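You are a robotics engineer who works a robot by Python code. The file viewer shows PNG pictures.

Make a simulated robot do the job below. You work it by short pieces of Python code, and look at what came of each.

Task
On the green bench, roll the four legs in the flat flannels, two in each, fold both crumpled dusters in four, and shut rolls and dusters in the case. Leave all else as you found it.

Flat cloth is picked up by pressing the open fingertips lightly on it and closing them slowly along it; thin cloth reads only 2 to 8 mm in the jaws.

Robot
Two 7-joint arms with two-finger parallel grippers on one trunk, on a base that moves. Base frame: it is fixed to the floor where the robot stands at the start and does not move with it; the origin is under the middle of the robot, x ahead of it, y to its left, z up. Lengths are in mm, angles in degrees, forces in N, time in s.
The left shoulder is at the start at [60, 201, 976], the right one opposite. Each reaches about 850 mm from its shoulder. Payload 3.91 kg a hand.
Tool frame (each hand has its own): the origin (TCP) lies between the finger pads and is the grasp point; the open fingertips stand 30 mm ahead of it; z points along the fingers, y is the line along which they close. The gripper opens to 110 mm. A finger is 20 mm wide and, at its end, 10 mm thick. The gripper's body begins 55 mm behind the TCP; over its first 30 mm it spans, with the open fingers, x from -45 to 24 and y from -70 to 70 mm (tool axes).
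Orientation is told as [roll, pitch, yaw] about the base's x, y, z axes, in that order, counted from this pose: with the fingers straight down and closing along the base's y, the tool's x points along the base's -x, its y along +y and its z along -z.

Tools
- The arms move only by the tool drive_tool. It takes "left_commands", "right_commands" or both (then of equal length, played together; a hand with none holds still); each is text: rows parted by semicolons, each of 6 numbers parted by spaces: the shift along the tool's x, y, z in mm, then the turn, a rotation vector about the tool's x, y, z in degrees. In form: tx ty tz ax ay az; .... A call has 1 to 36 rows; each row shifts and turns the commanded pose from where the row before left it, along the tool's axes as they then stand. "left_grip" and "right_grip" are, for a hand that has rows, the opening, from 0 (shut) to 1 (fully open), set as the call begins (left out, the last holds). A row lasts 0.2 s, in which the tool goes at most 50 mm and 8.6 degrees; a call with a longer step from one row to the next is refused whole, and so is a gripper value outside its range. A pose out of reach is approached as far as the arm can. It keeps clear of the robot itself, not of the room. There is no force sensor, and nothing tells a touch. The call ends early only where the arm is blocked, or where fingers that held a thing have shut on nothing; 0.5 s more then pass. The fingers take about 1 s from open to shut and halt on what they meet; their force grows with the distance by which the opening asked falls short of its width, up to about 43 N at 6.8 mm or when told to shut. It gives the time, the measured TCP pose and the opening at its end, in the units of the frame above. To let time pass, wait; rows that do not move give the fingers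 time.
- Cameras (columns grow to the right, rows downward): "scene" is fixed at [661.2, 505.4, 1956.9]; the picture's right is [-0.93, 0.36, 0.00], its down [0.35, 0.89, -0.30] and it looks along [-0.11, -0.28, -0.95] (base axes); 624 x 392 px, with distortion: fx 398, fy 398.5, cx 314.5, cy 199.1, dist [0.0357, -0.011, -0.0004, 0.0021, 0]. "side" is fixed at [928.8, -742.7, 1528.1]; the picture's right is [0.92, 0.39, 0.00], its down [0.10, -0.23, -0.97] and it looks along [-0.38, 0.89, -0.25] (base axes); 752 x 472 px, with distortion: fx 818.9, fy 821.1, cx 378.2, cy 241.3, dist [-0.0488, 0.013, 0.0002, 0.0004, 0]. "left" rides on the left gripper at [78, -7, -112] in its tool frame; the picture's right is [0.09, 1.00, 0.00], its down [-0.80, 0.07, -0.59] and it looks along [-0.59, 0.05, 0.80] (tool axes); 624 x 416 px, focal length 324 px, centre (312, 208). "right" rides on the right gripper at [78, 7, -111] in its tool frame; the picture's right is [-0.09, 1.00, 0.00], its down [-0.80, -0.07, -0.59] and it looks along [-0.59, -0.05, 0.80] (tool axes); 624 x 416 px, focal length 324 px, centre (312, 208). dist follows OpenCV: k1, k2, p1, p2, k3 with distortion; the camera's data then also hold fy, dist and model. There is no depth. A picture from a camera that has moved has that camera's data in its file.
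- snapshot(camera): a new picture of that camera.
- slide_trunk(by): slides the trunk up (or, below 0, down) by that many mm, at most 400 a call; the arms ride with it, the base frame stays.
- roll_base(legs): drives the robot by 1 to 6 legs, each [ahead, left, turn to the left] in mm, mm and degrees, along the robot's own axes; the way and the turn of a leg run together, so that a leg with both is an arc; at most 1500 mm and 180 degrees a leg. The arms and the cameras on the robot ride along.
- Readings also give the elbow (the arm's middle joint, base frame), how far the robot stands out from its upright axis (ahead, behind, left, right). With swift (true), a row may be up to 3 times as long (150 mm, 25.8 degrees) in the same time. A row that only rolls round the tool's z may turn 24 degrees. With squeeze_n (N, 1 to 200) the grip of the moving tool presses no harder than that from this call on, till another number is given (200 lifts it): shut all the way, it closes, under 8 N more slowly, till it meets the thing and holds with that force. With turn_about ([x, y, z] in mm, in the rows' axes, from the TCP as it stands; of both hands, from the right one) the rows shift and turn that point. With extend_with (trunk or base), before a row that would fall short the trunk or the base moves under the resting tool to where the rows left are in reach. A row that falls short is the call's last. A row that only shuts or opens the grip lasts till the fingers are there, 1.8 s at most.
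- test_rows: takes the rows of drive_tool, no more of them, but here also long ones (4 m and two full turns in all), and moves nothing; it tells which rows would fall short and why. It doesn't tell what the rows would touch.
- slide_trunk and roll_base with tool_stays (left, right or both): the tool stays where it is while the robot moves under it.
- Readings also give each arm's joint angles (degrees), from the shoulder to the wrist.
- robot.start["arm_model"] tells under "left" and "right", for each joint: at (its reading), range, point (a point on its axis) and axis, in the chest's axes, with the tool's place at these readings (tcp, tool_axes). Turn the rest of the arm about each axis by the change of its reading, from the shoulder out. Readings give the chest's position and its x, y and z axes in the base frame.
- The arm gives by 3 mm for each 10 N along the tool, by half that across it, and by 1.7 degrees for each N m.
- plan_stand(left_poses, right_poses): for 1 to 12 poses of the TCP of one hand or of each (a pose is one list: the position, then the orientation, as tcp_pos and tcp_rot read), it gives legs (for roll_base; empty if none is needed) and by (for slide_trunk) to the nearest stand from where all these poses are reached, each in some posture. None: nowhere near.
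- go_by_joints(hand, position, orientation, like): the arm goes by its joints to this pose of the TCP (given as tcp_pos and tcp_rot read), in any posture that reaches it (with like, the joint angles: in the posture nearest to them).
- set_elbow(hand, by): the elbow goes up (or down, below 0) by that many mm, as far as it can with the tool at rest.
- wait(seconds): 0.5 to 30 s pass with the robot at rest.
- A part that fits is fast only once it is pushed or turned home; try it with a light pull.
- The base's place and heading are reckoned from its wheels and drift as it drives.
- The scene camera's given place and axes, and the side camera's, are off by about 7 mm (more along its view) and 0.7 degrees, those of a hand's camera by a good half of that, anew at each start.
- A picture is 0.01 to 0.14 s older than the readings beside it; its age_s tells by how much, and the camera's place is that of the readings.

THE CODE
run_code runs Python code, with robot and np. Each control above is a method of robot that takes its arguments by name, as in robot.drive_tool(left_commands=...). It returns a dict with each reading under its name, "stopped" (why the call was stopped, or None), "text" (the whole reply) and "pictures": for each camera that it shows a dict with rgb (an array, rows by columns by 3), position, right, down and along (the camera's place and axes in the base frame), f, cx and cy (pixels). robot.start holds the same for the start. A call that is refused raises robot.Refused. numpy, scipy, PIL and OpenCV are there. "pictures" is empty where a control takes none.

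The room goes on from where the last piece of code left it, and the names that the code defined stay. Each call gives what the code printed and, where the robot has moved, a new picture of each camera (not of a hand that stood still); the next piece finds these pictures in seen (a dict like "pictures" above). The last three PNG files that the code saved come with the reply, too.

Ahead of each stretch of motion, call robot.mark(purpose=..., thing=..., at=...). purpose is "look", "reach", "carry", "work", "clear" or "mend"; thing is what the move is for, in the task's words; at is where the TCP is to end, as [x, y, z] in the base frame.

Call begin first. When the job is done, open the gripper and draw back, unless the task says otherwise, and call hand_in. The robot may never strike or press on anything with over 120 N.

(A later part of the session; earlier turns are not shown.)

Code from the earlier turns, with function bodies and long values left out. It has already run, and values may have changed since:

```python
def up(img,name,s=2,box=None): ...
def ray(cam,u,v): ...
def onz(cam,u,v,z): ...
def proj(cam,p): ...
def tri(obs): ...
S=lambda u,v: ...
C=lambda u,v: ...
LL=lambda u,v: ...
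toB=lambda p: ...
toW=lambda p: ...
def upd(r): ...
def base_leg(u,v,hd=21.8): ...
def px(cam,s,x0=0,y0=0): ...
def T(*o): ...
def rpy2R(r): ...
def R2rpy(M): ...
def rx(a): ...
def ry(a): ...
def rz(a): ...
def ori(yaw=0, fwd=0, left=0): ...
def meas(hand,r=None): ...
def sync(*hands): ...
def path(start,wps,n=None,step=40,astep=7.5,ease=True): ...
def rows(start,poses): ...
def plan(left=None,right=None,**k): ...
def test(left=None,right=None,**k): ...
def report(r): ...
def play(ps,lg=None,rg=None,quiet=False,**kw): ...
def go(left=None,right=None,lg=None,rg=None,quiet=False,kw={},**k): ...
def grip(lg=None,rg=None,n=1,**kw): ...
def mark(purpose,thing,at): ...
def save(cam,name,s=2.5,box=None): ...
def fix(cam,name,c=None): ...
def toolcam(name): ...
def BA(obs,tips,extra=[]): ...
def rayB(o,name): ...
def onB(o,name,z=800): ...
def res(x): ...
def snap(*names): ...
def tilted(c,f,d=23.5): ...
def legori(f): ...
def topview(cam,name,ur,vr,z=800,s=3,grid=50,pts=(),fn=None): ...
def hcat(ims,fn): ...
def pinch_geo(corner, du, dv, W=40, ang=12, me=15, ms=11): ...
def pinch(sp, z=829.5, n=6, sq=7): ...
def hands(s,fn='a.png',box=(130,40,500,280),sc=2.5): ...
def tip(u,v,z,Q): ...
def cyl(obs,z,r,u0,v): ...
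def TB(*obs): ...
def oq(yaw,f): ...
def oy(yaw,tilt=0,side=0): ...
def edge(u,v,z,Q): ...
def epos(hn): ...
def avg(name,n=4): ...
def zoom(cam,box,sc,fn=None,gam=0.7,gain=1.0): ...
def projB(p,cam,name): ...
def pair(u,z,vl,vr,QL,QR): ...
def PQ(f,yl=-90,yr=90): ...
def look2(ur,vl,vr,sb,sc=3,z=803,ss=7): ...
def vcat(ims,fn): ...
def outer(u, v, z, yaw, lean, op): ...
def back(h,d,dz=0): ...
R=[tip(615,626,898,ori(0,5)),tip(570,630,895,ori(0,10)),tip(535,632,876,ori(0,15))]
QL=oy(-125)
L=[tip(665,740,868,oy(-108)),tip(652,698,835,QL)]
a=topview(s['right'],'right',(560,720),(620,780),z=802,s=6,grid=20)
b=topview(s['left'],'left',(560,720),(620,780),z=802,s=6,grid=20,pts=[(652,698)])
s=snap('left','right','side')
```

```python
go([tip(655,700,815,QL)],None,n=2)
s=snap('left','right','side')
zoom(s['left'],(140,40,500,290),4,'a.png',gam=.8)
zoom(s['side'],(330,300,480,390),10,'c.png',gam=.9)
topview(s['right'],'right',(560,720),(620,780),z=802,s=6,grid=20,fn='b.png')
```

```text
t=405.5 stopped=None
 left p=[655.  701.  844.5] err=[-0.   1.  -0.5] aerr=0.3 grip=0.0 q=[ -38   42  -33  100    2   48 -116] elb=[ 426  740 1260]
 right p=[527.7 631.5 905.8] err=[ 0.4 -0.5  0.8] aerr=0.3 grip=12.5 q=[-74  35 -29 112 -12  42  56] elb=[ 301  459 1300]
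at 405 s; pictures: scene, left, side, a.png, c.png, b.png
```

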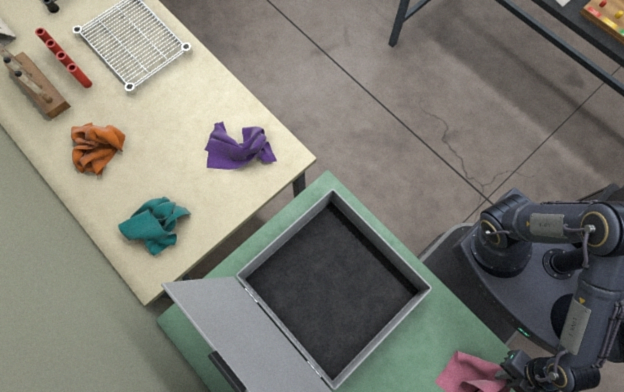

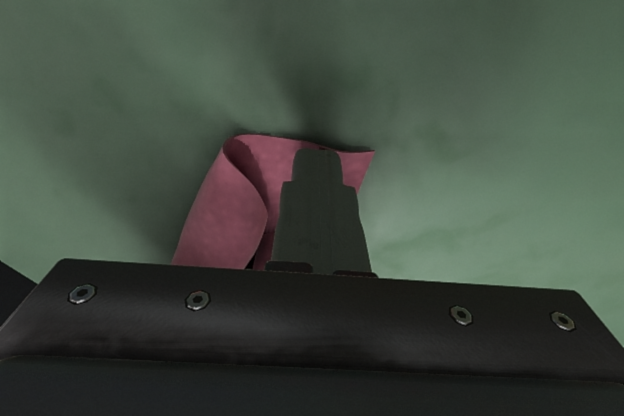

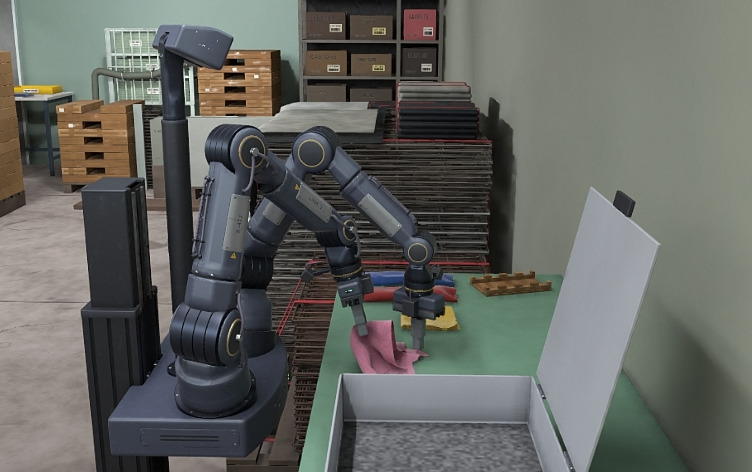

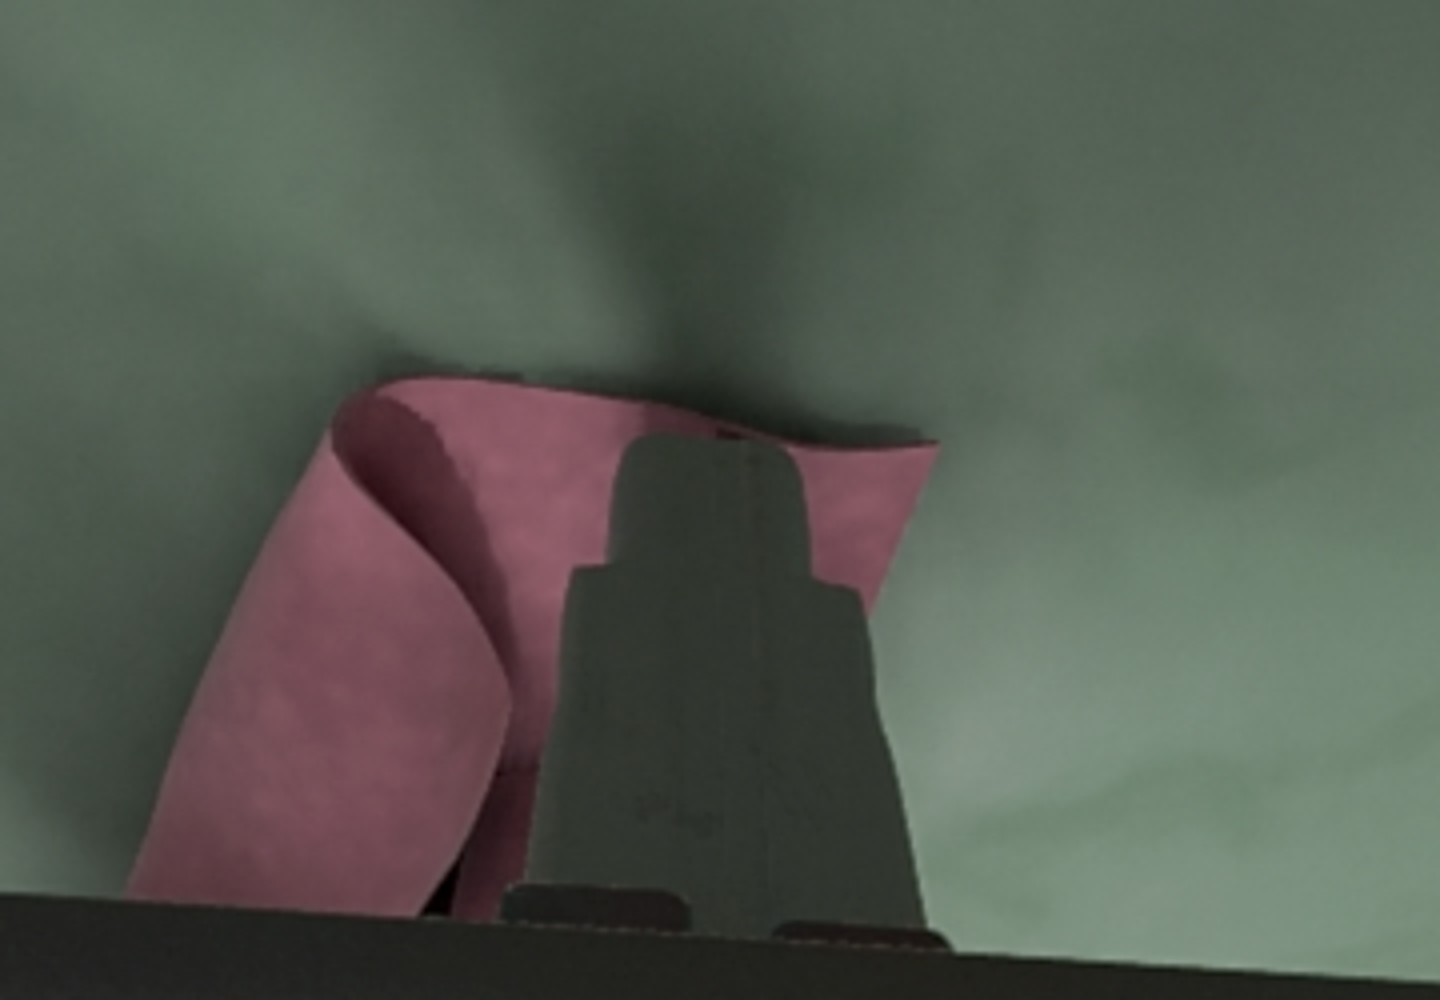

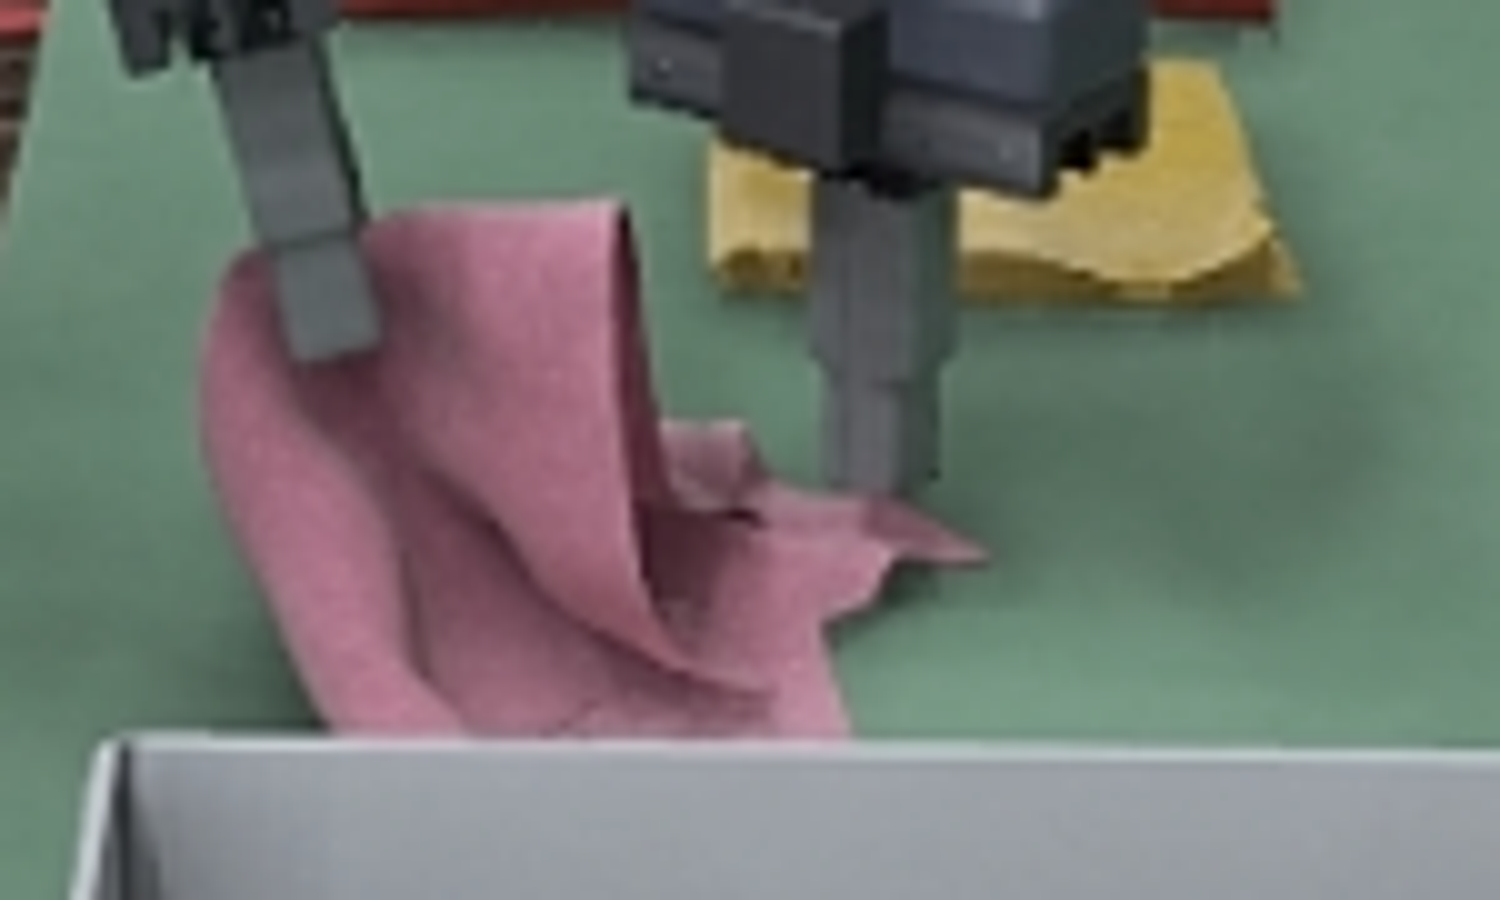

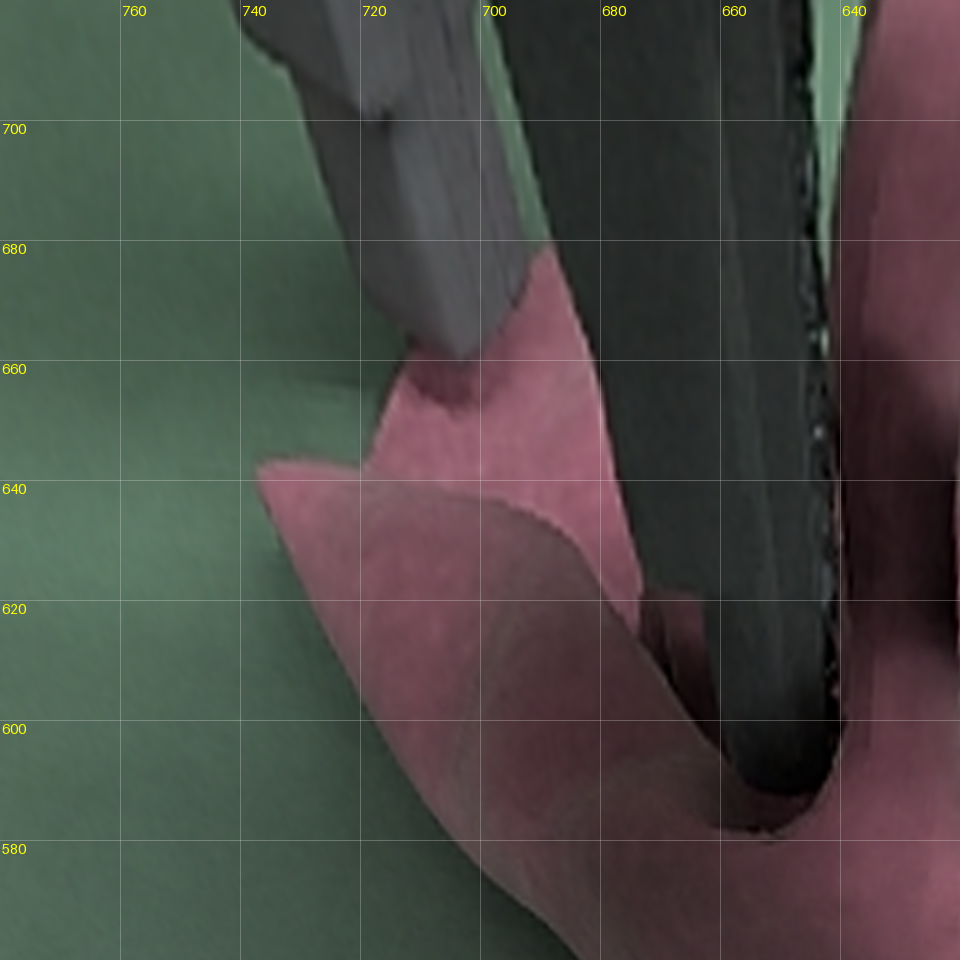

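```python
P=px(s['left'],4,140,40)
for p in [(938,443),(820,448),(660,402),(450,379),(380,388),(335,435),(880,600)]:
    print(p,onB(P(*p),'left',803))
topview(s['left'],'left',(580,720),(620,780),z=803,s=8,grid=20,fn='a.png')
```

```text
(938, 443) [683.  688.7 803. ]
(820, 448) [670.4 695.2 803. ]
(660, 402) [656.8 710.  803. ]
(450, 379) [637.1 724.8 803. ]
(380, 388) [629.4 728.  803. ]
(335, 435) [620.9 726.  803. ]
(880, 600) [667.3 671.7 803. ]
at 405 s; pictures: a.png
```

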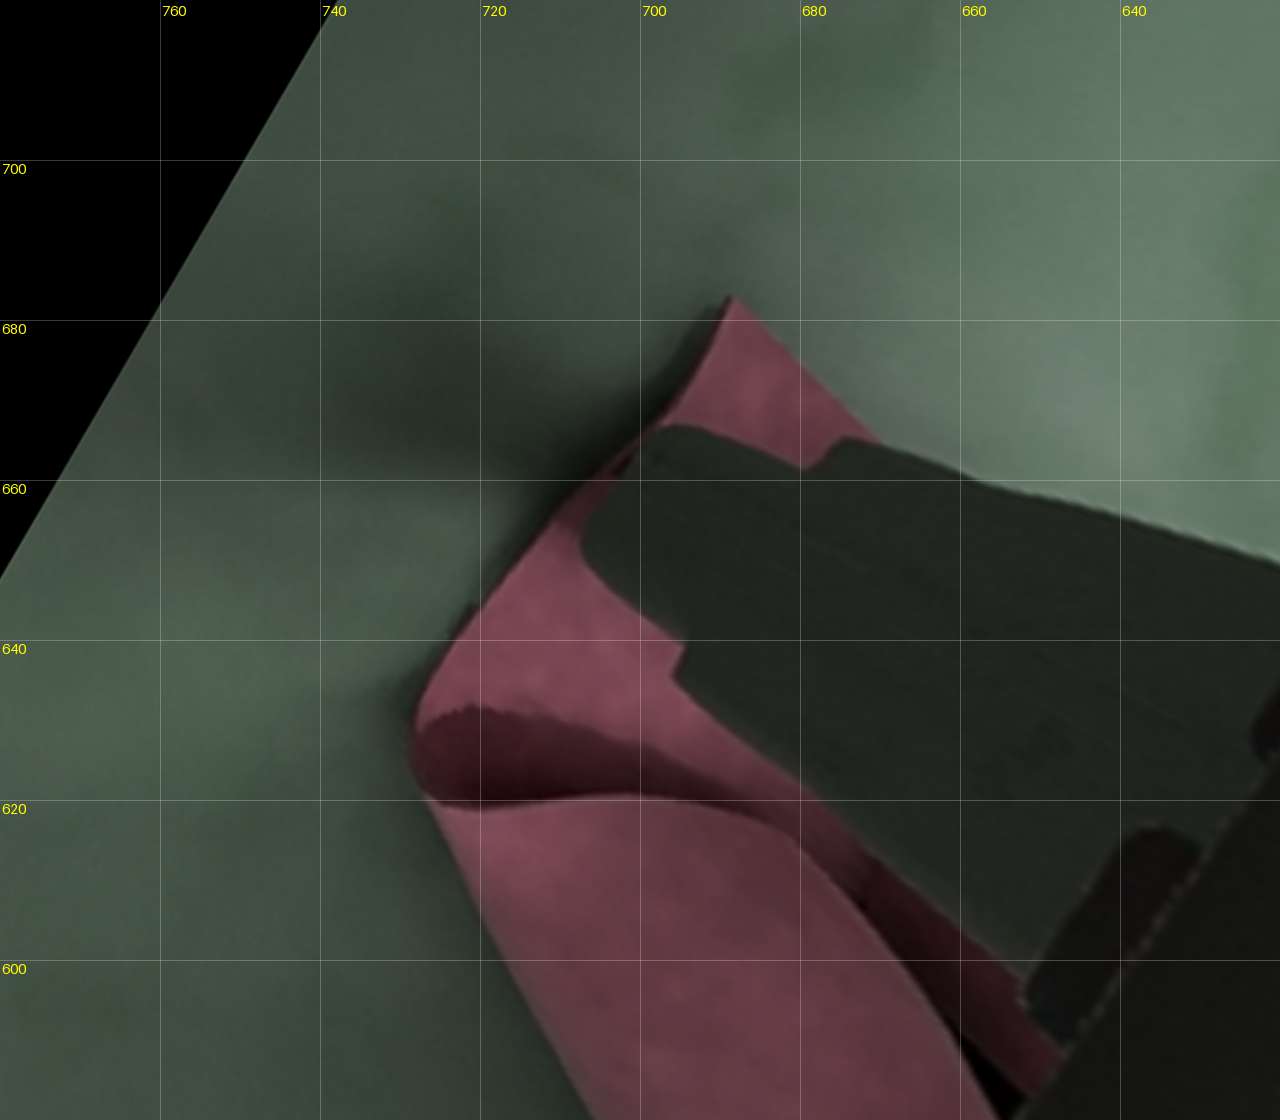

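```python
QL=oy(-128)
go([tip(651.5,699,814,QL)],None,lg=35,n=4,quiet=True)
go([tip(651.5,699,800.2,QL)],None,n=3)
s=snap('left')
zoom(s['left'],(140,40,500,290),4,'b.png',gam=.8)
```

```text
t=407.5 stopped=None
 left p=[651.7 699.6 831.7] err=[0.2 0.6 1.5] aerr=0.2 grip=34.9 q=[ -37   43  -32  100    3   46 -119] elb=[ 431  736 1256]
 right p=[527.3 631.4 905.9] err=[ 0.1 -0.6  0.9] aerr=0.2 grip=12.5 q=[-74  35 -29 112 -12  42  56] elb=[ 301  459 1300]
at 408 s; pictures: scene, left, side, b.png
```

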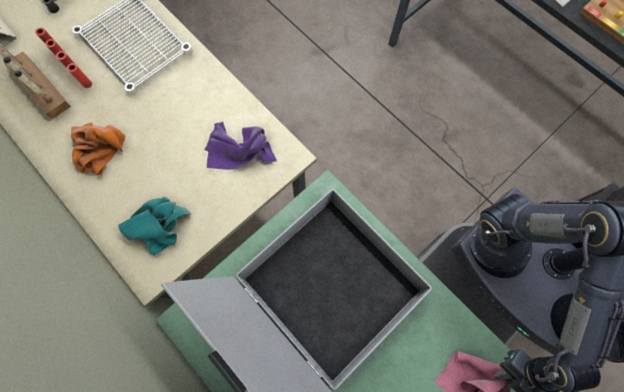

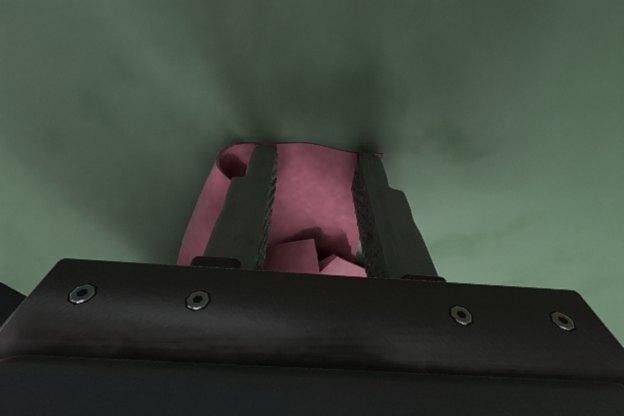

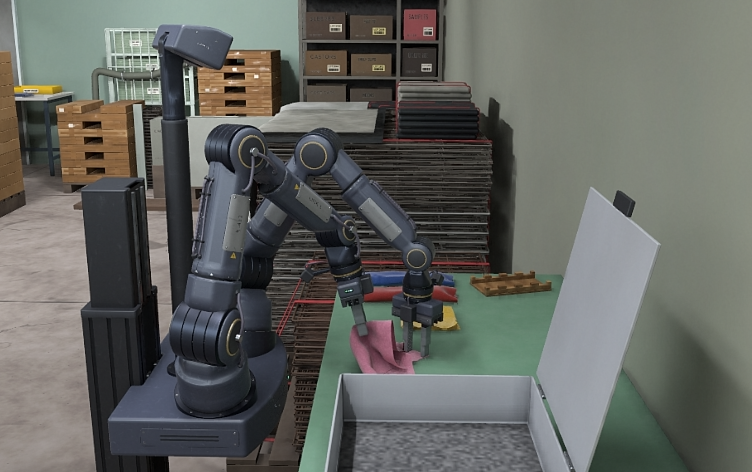

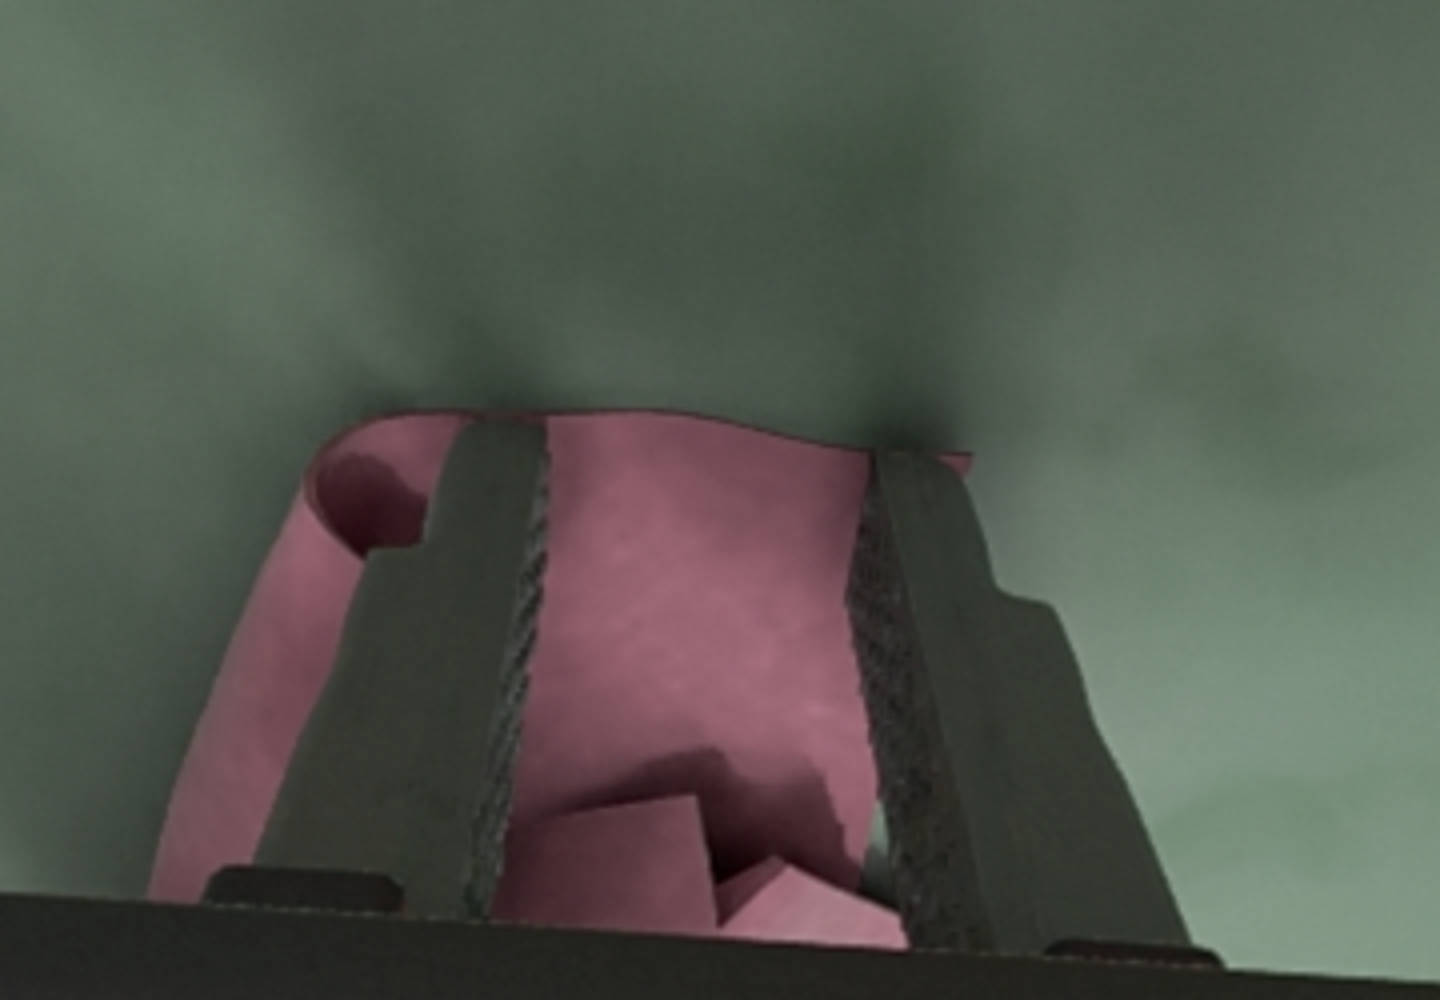

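```python
r=grip(0,None,n=1,squeeze_n=15)
if r['left_grip_width']>1.0:
    mark('mend','pink duster',(622,553,880))
    go(None,[tip(522,636,858,ori(0,15))],n=2,quiet=True)
    grip(None,40,n=1)
    R=[tip(515,630,895,ori(0,15)),tip(565,580,910,ori(45,8)),tip(622,548,872,oy(92))]
    print(test(None,R,step=35)[:300])
    go(None,R,rg=36,step=35)
s=look2((470,730),(600,800),(460,680),(300,290,570,400),sc=4,ss=6)
```

```text
t=410.1 stopped=None
 left p=[651.6 699.8 831.8] err=[0.1 0.8 1.6] aerr=0.4 grip=1.9 q=[ -37   43  -32  101    2   45 -119] elb=[ 431  738 1257]
 right p=[527.5 631.5 905.6] err=[ 0.3 -0.5  0.6] aerr=0.3 grip=12.5 q=[-74  35 -29 112 -12  42  56] elb=[ 301  460 1300]
t=412.7 stopped=None
 left p=[651.7 700.1 831.8] err=[0.2 1.1 1.6] aerr=0.5 grip=2.2 q=[ -37   42  -32  101    3   45 -119] elb=[ 431  738 1257]
 right p=[514.3 636.  887.7] err=[0.  0.  0.7] aerr=0.3 grip=40.3 q=[-76  37 -29 115 -12  38  58] elb=[ 298  471 1297]
every row is in reach
t=416.2 stopped=None
 left p=[651.6 700.  831.9] err=[0.1 1.  1.7] aerr=0.5 grip=2.2 q=[ -37   42  -32  101    2   45 -119] elb=[ 431  738 1257]
 right p=[622.  548.5 902.7] err=[-0.   0.5  0.7] aerr=0.3 grip=36.5 q=[-34  35  -8  97 -16  58 -55] elb=[ 409  387 1273]
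at 416 s; pictures: scene, right, left, side, a.png, b.png
```

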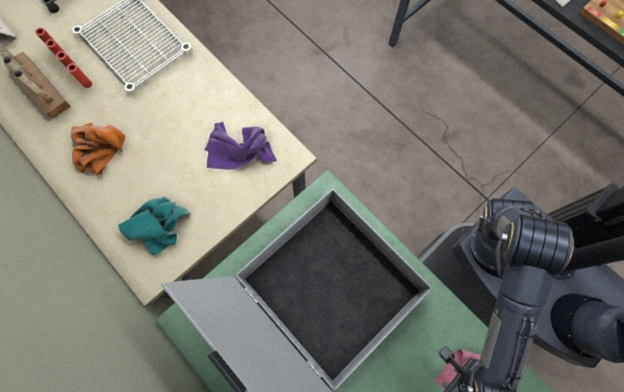

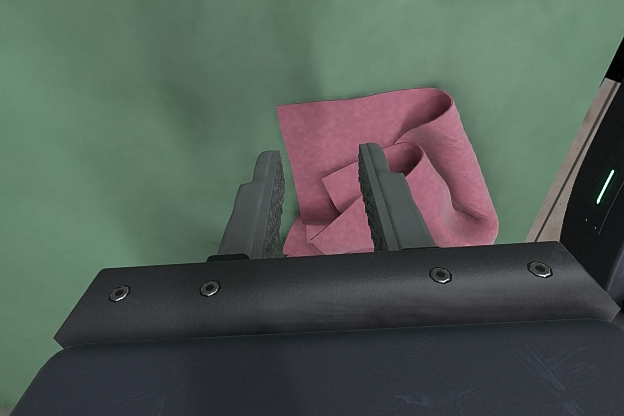

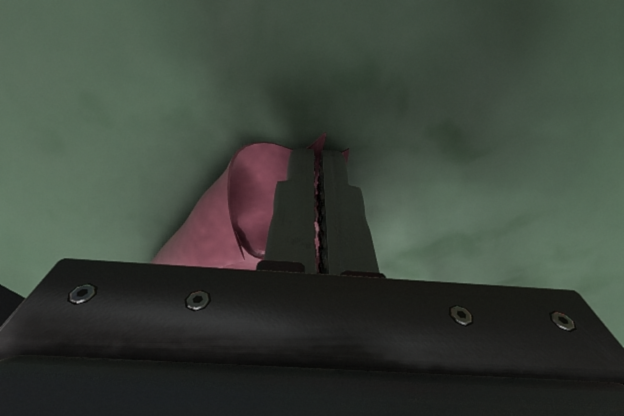

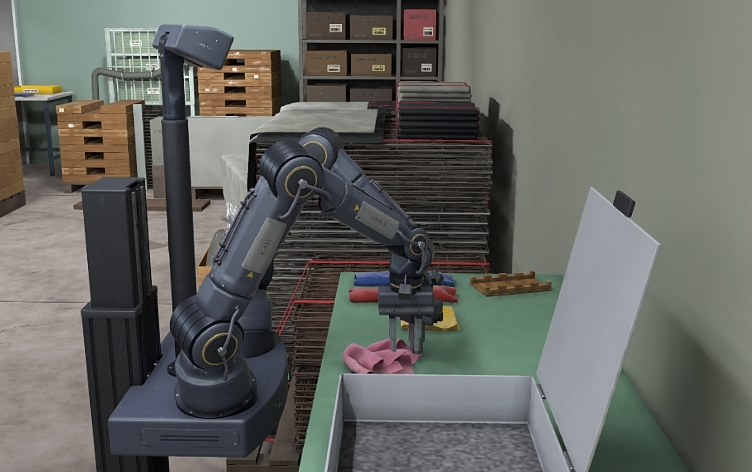

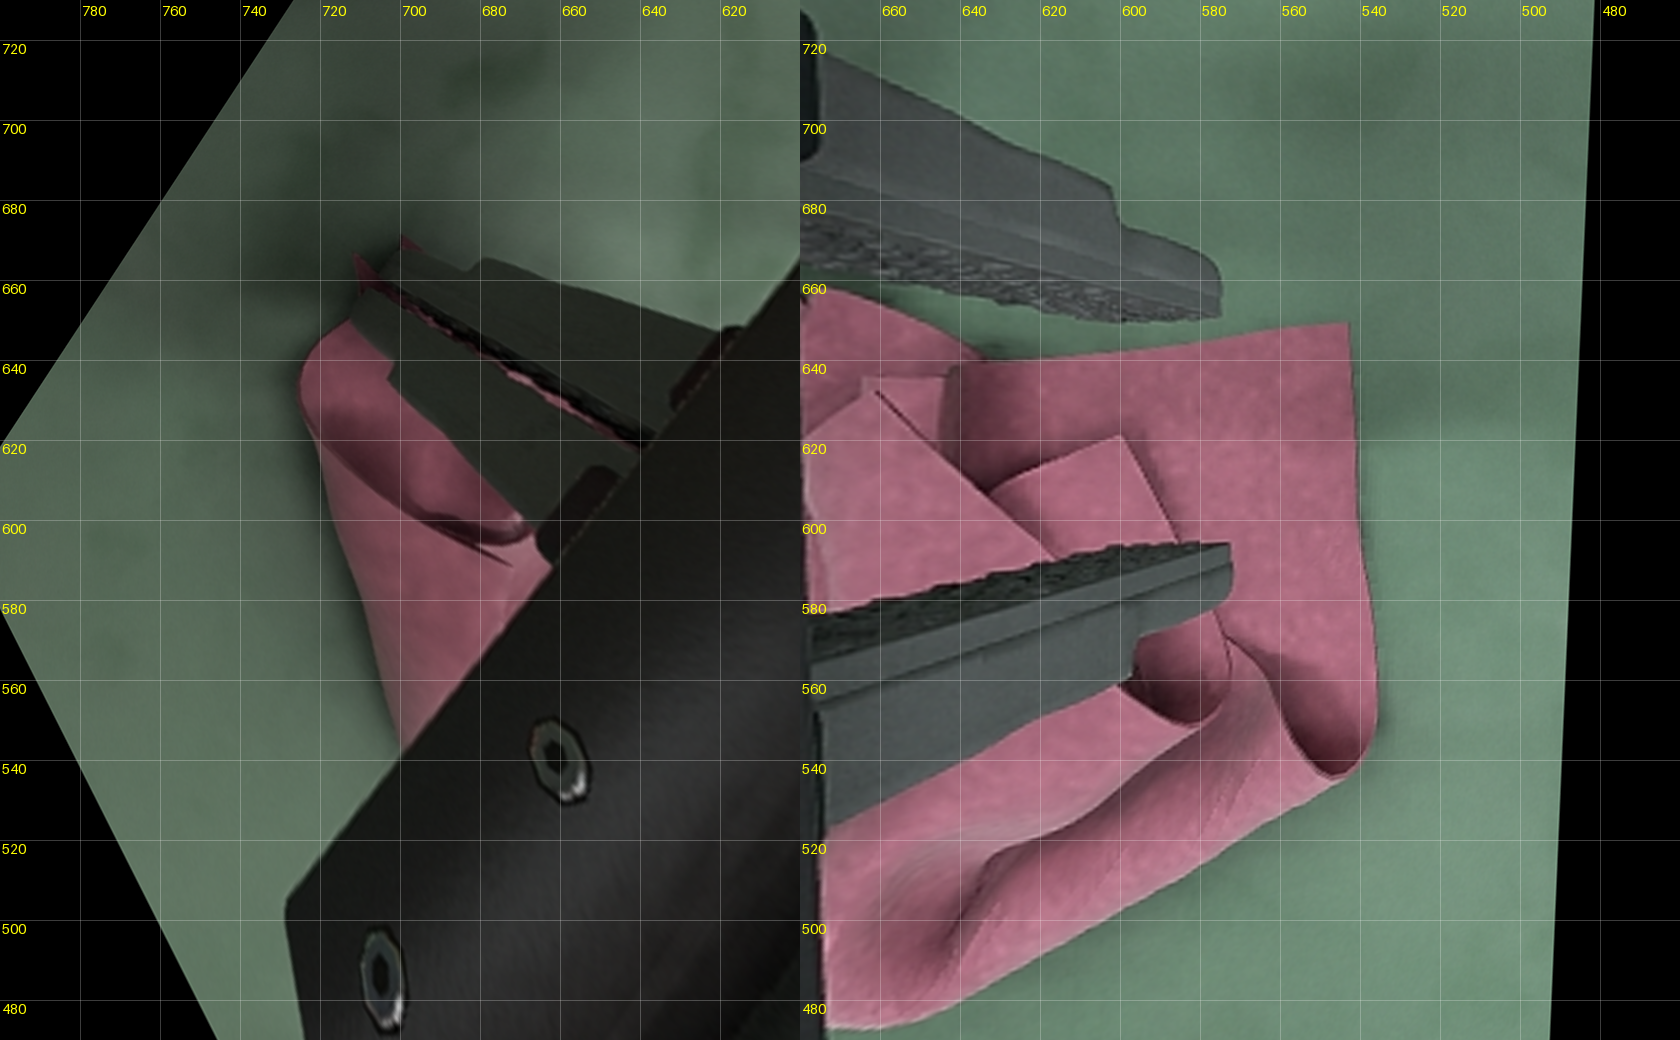

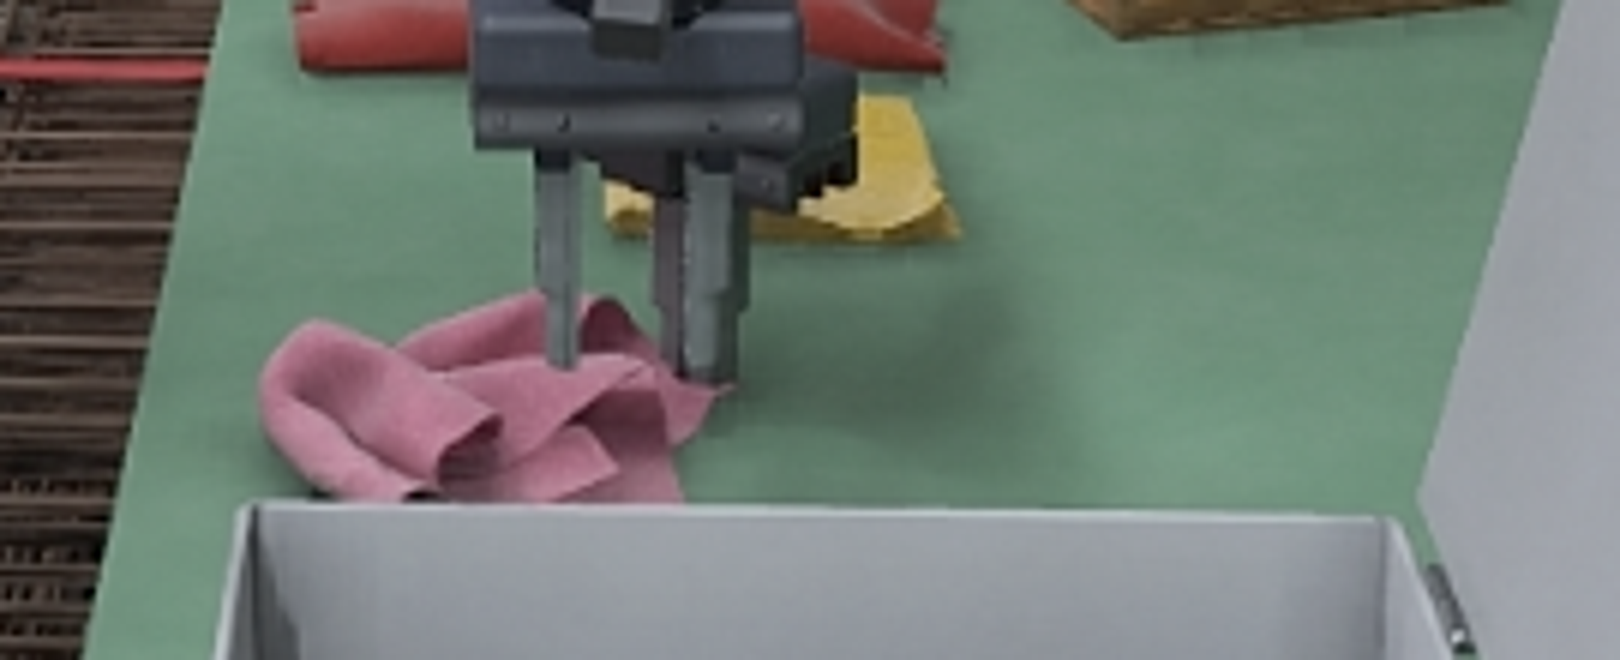

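```python
QR=oy(94)
go(None,[tip(617,552.5,835,QR),tip(617,552.5,812,QR)],rg=35,step=30,quiet=True)
go(None,[tip(617,552.5,800.2,QR)],n=3,quiet=True)
r=grip(None,0,n=1,squeeze_n=15)
L=[tip(660,708,830,oy(-122)),tip(700,738,910,ori(-103,4)),tip(770,749,1000,ori(-90,10)),tip(835,750,1040,ori(-90,16))]
R=[tip(628,545,830,oy(93)),tip(690,512,910,ori(91,4)),tip(770,501,1000,ori(90,10)),tip(835,499,1040,ori(90,16))]
t=test(L,R,step=30);print(t[:400])
if r['right_grip_width']>1.0 and 'every row' in t:
    mark('mend','pink duster',(827,750,1069))
    go(L,R,step=30)
s=snap('left','right','side')
hands(s,'a.png',box=(130,0,500,280));zoom(s['side'],(350,220,600,400),6,'b.png',gam=.9)
```

```text
t=421.1 stopped=None
 left p=[651.6 700.  831.8] err=[0.1 1.  1.6] aerr=0.5 grip=2.2 q=[ -37   42  -32  101    2   45 -119] elb=[ 431  738 1257]
 right p=[617.1 552.7 832.1] err=[0.1 0.2 1.9] aerr=0.4 grip=2.2 q=[-32  42  -8 102 -18  46 -54] elb=[ 440  408 1253]
every row is in reach
t=423.9 stopped=None
 left p=[ 827.3  750.1 1068.9] err=[0.6 0.1 0.1] aerr=0.2 grip=2.2 q=[-31  46 -43  46  10  80 -91] elb=[ 458  744 1238]
 right p=[ 827.4  500.1 1069.8] err=[0.7 1.1 1. ] aerr=0.3 grip=2.2 q=[-25  48  -8  41 -18  83 -72] elb=[ 476  401 1224]
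at 424 s; pictures: scene, right, left, side, a.png, b.png
```

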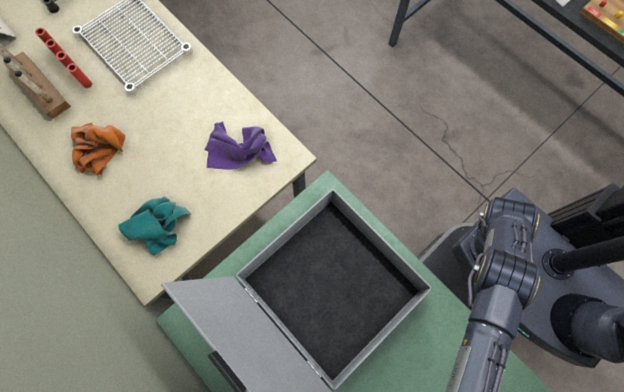

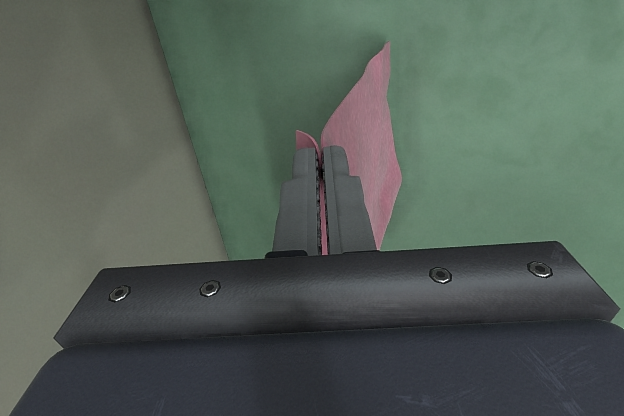

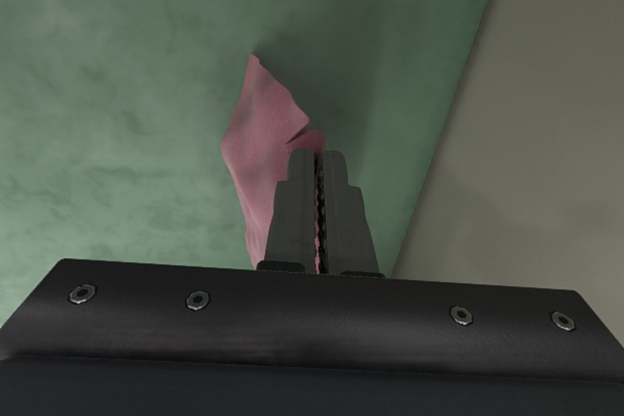

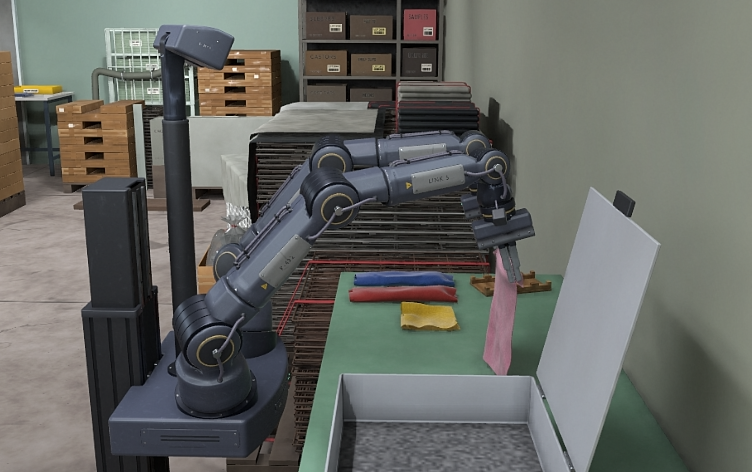

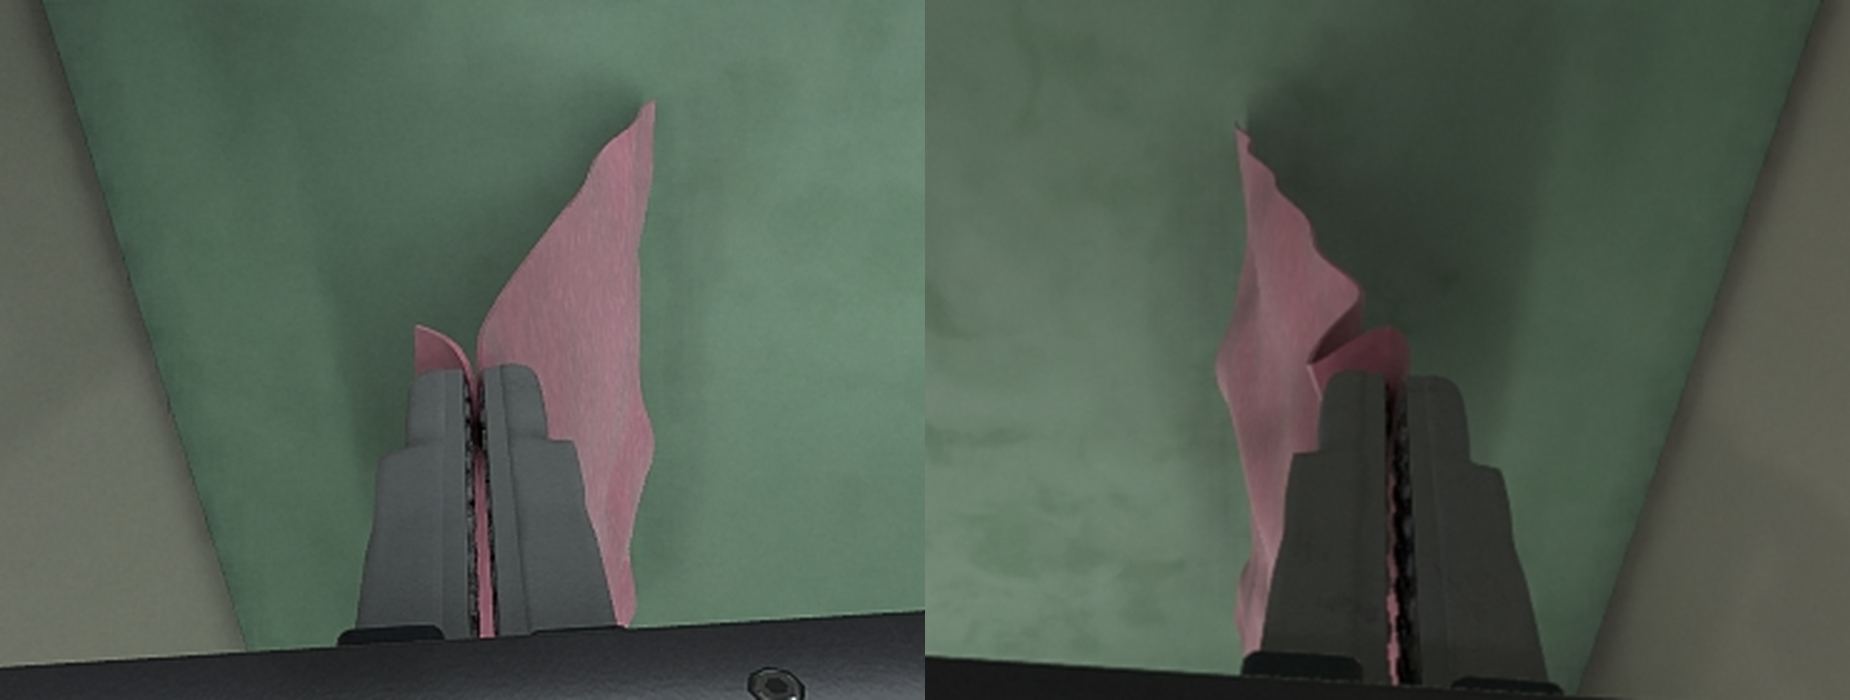

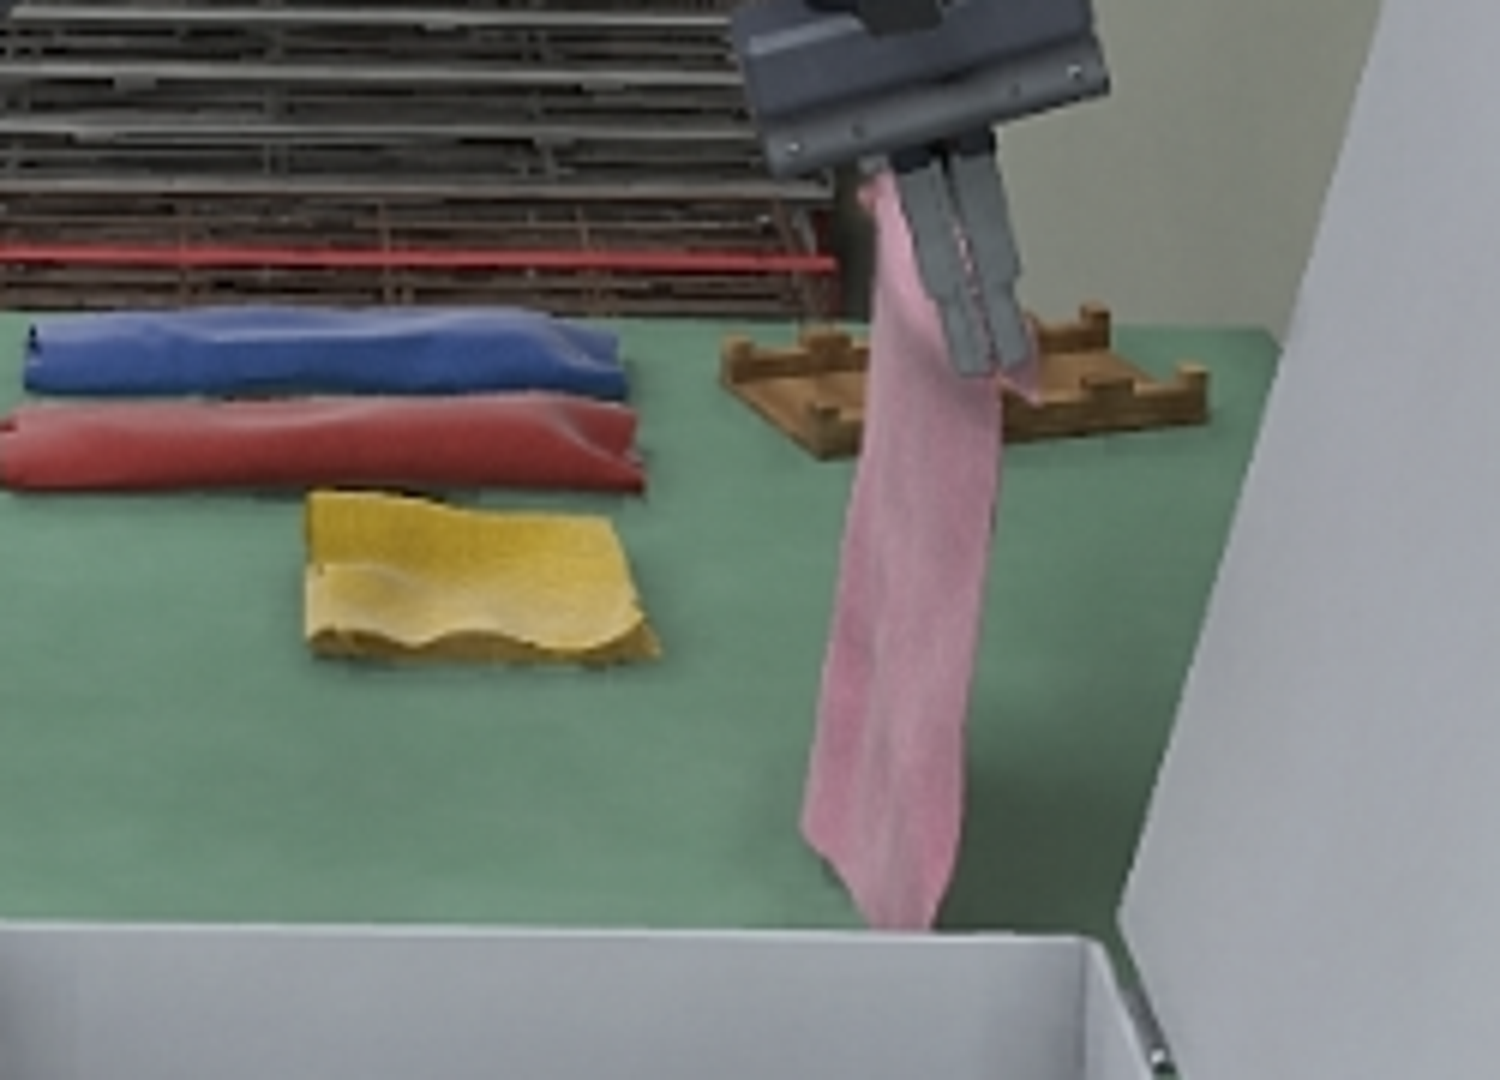

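```python
PL=px(s['left'],2.5,130,0);PR=px(s['right'],2.5,130,0);PS=px(s['side'],6,350,220)
print(TB(('left',PL(1240-925,125)),('side',PS(803,830))))
print(TB(('left',PL(1217-925,370)),('right',PR(654,443))))
for z in (800,810,820): print(onB(PL(1240-925,125),'left',z),onB(PR(654,100),'right',z))
zoom(s['left'],(200,30,380,210),8,'a.png',gam=.8)
```

```text
(array([829.5, 746.1, 771. ]), [16.2, 16.2])
(array([819.9, 646.1, 810.7]), [8.1, 8.1])
[842.  750.5 800. ] [822.4 489.5 800. ]
[840.7 752.5 810. ] [821.7 487.7 810. ]
[839.3 754.5 820. ] [821.  485.9 820. ]
at 424 s; pictures: a.png
```

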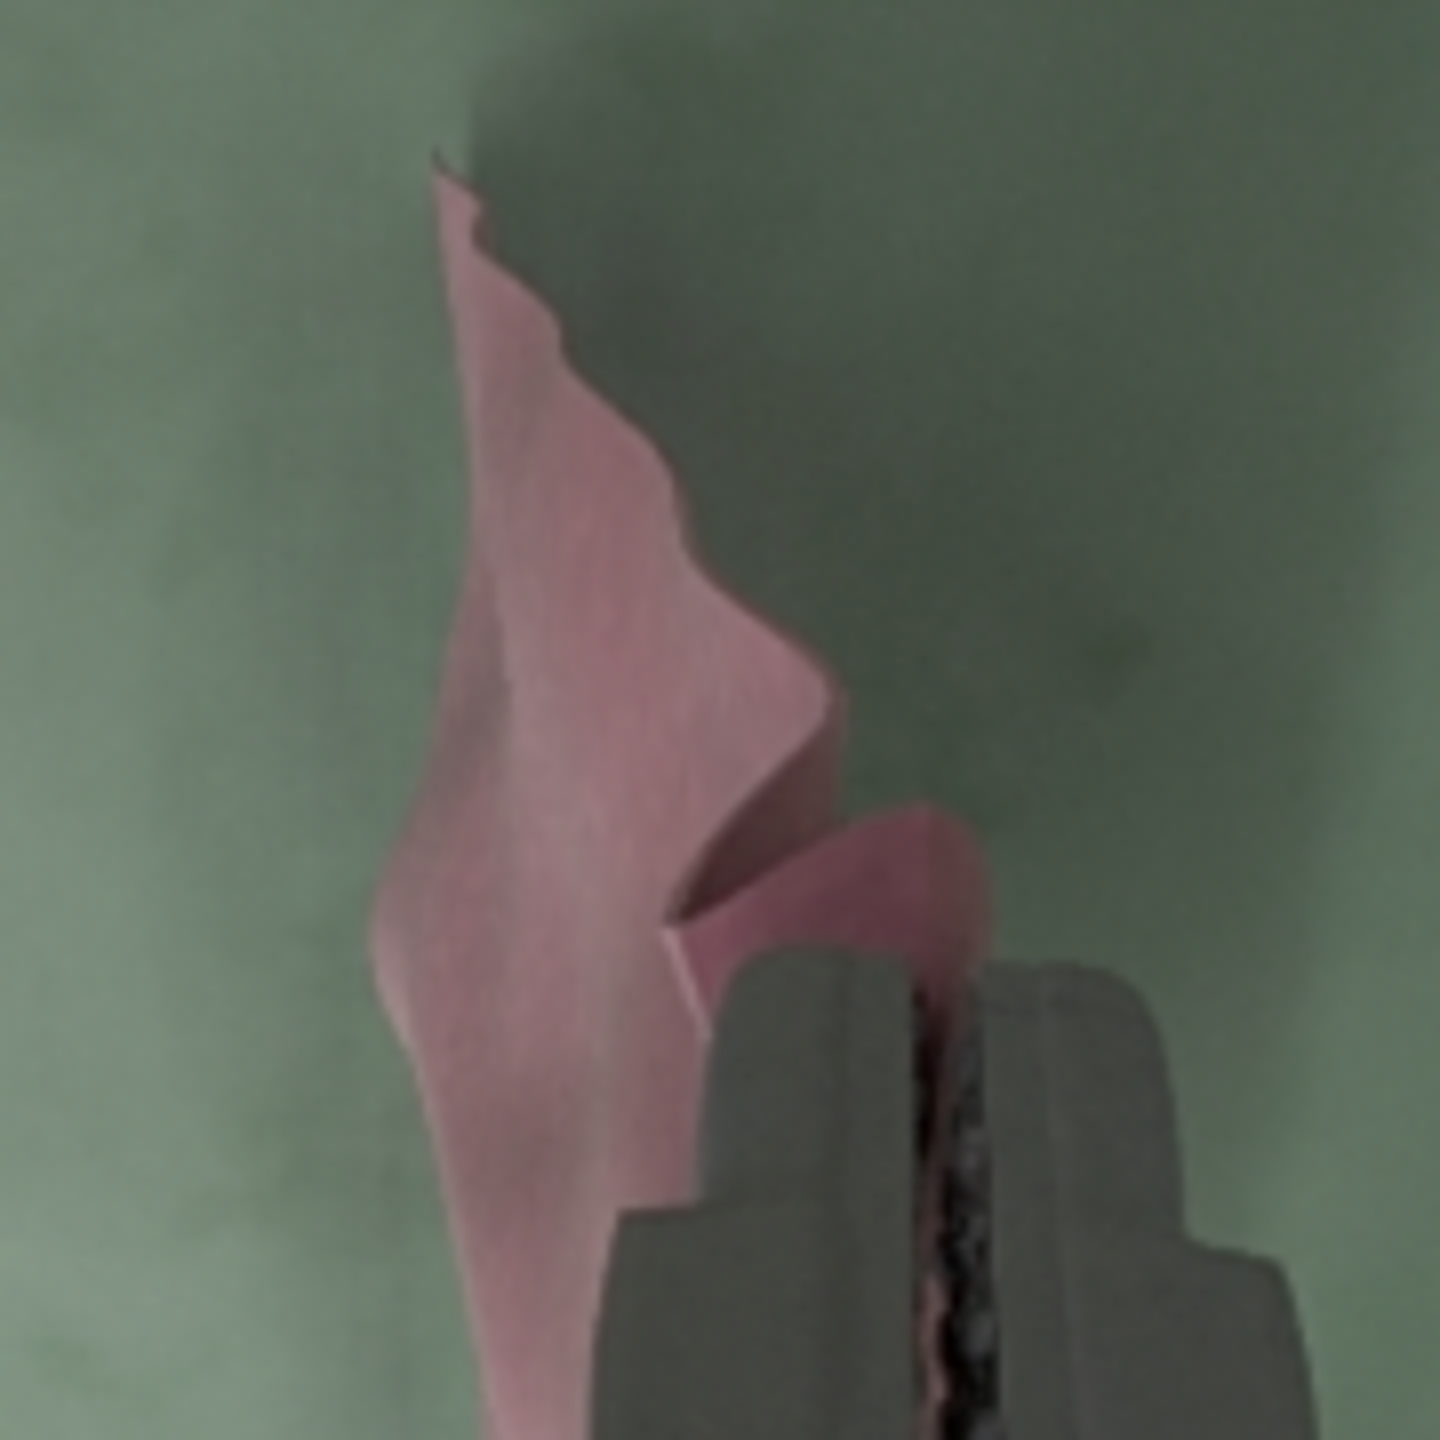

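```python
W=[(822,1028,16),(785,1014,17),(735,968,20),(680,905,24),(628,845,30),(598,818,34),(586,812,35)]
L=[tip(u,750.5,z,ori(-90,f)) for u,z,f in W];R=[tip(u,498.5,z,ori(90,f)) for u,z,f in W]
t=test(L,R,step=24);print(t[:200])
mark('mend','pink duster',(569,750,837))
go(L,R,step=24)
s=look2((560,860),(600,830),(420,650),(330,290,600,400),sc=4,ss=6)
hands(s,'c.png',box=(130,40,500,280))
```

```text
every row is in reach
t=431.3 stopped=None
 left p=[569.5 750.8 837.5] err=[0.8 0.3 0.9] aerr=0.2 grip=2.2 q=[-59  32 -55 143  -3 -14 -77] elb=[ 341  734 1298]
 right p=[571.  500.8 838.7] err=[2.2 2.3 2.1] aerr=0.5 grip=2.2 q=[-85  55 -64 137 -54 -14   2] elb=[ 273  573 1252]
at 431 s; pictures: scene, right, left, side, a.png, b.png, c.png
```

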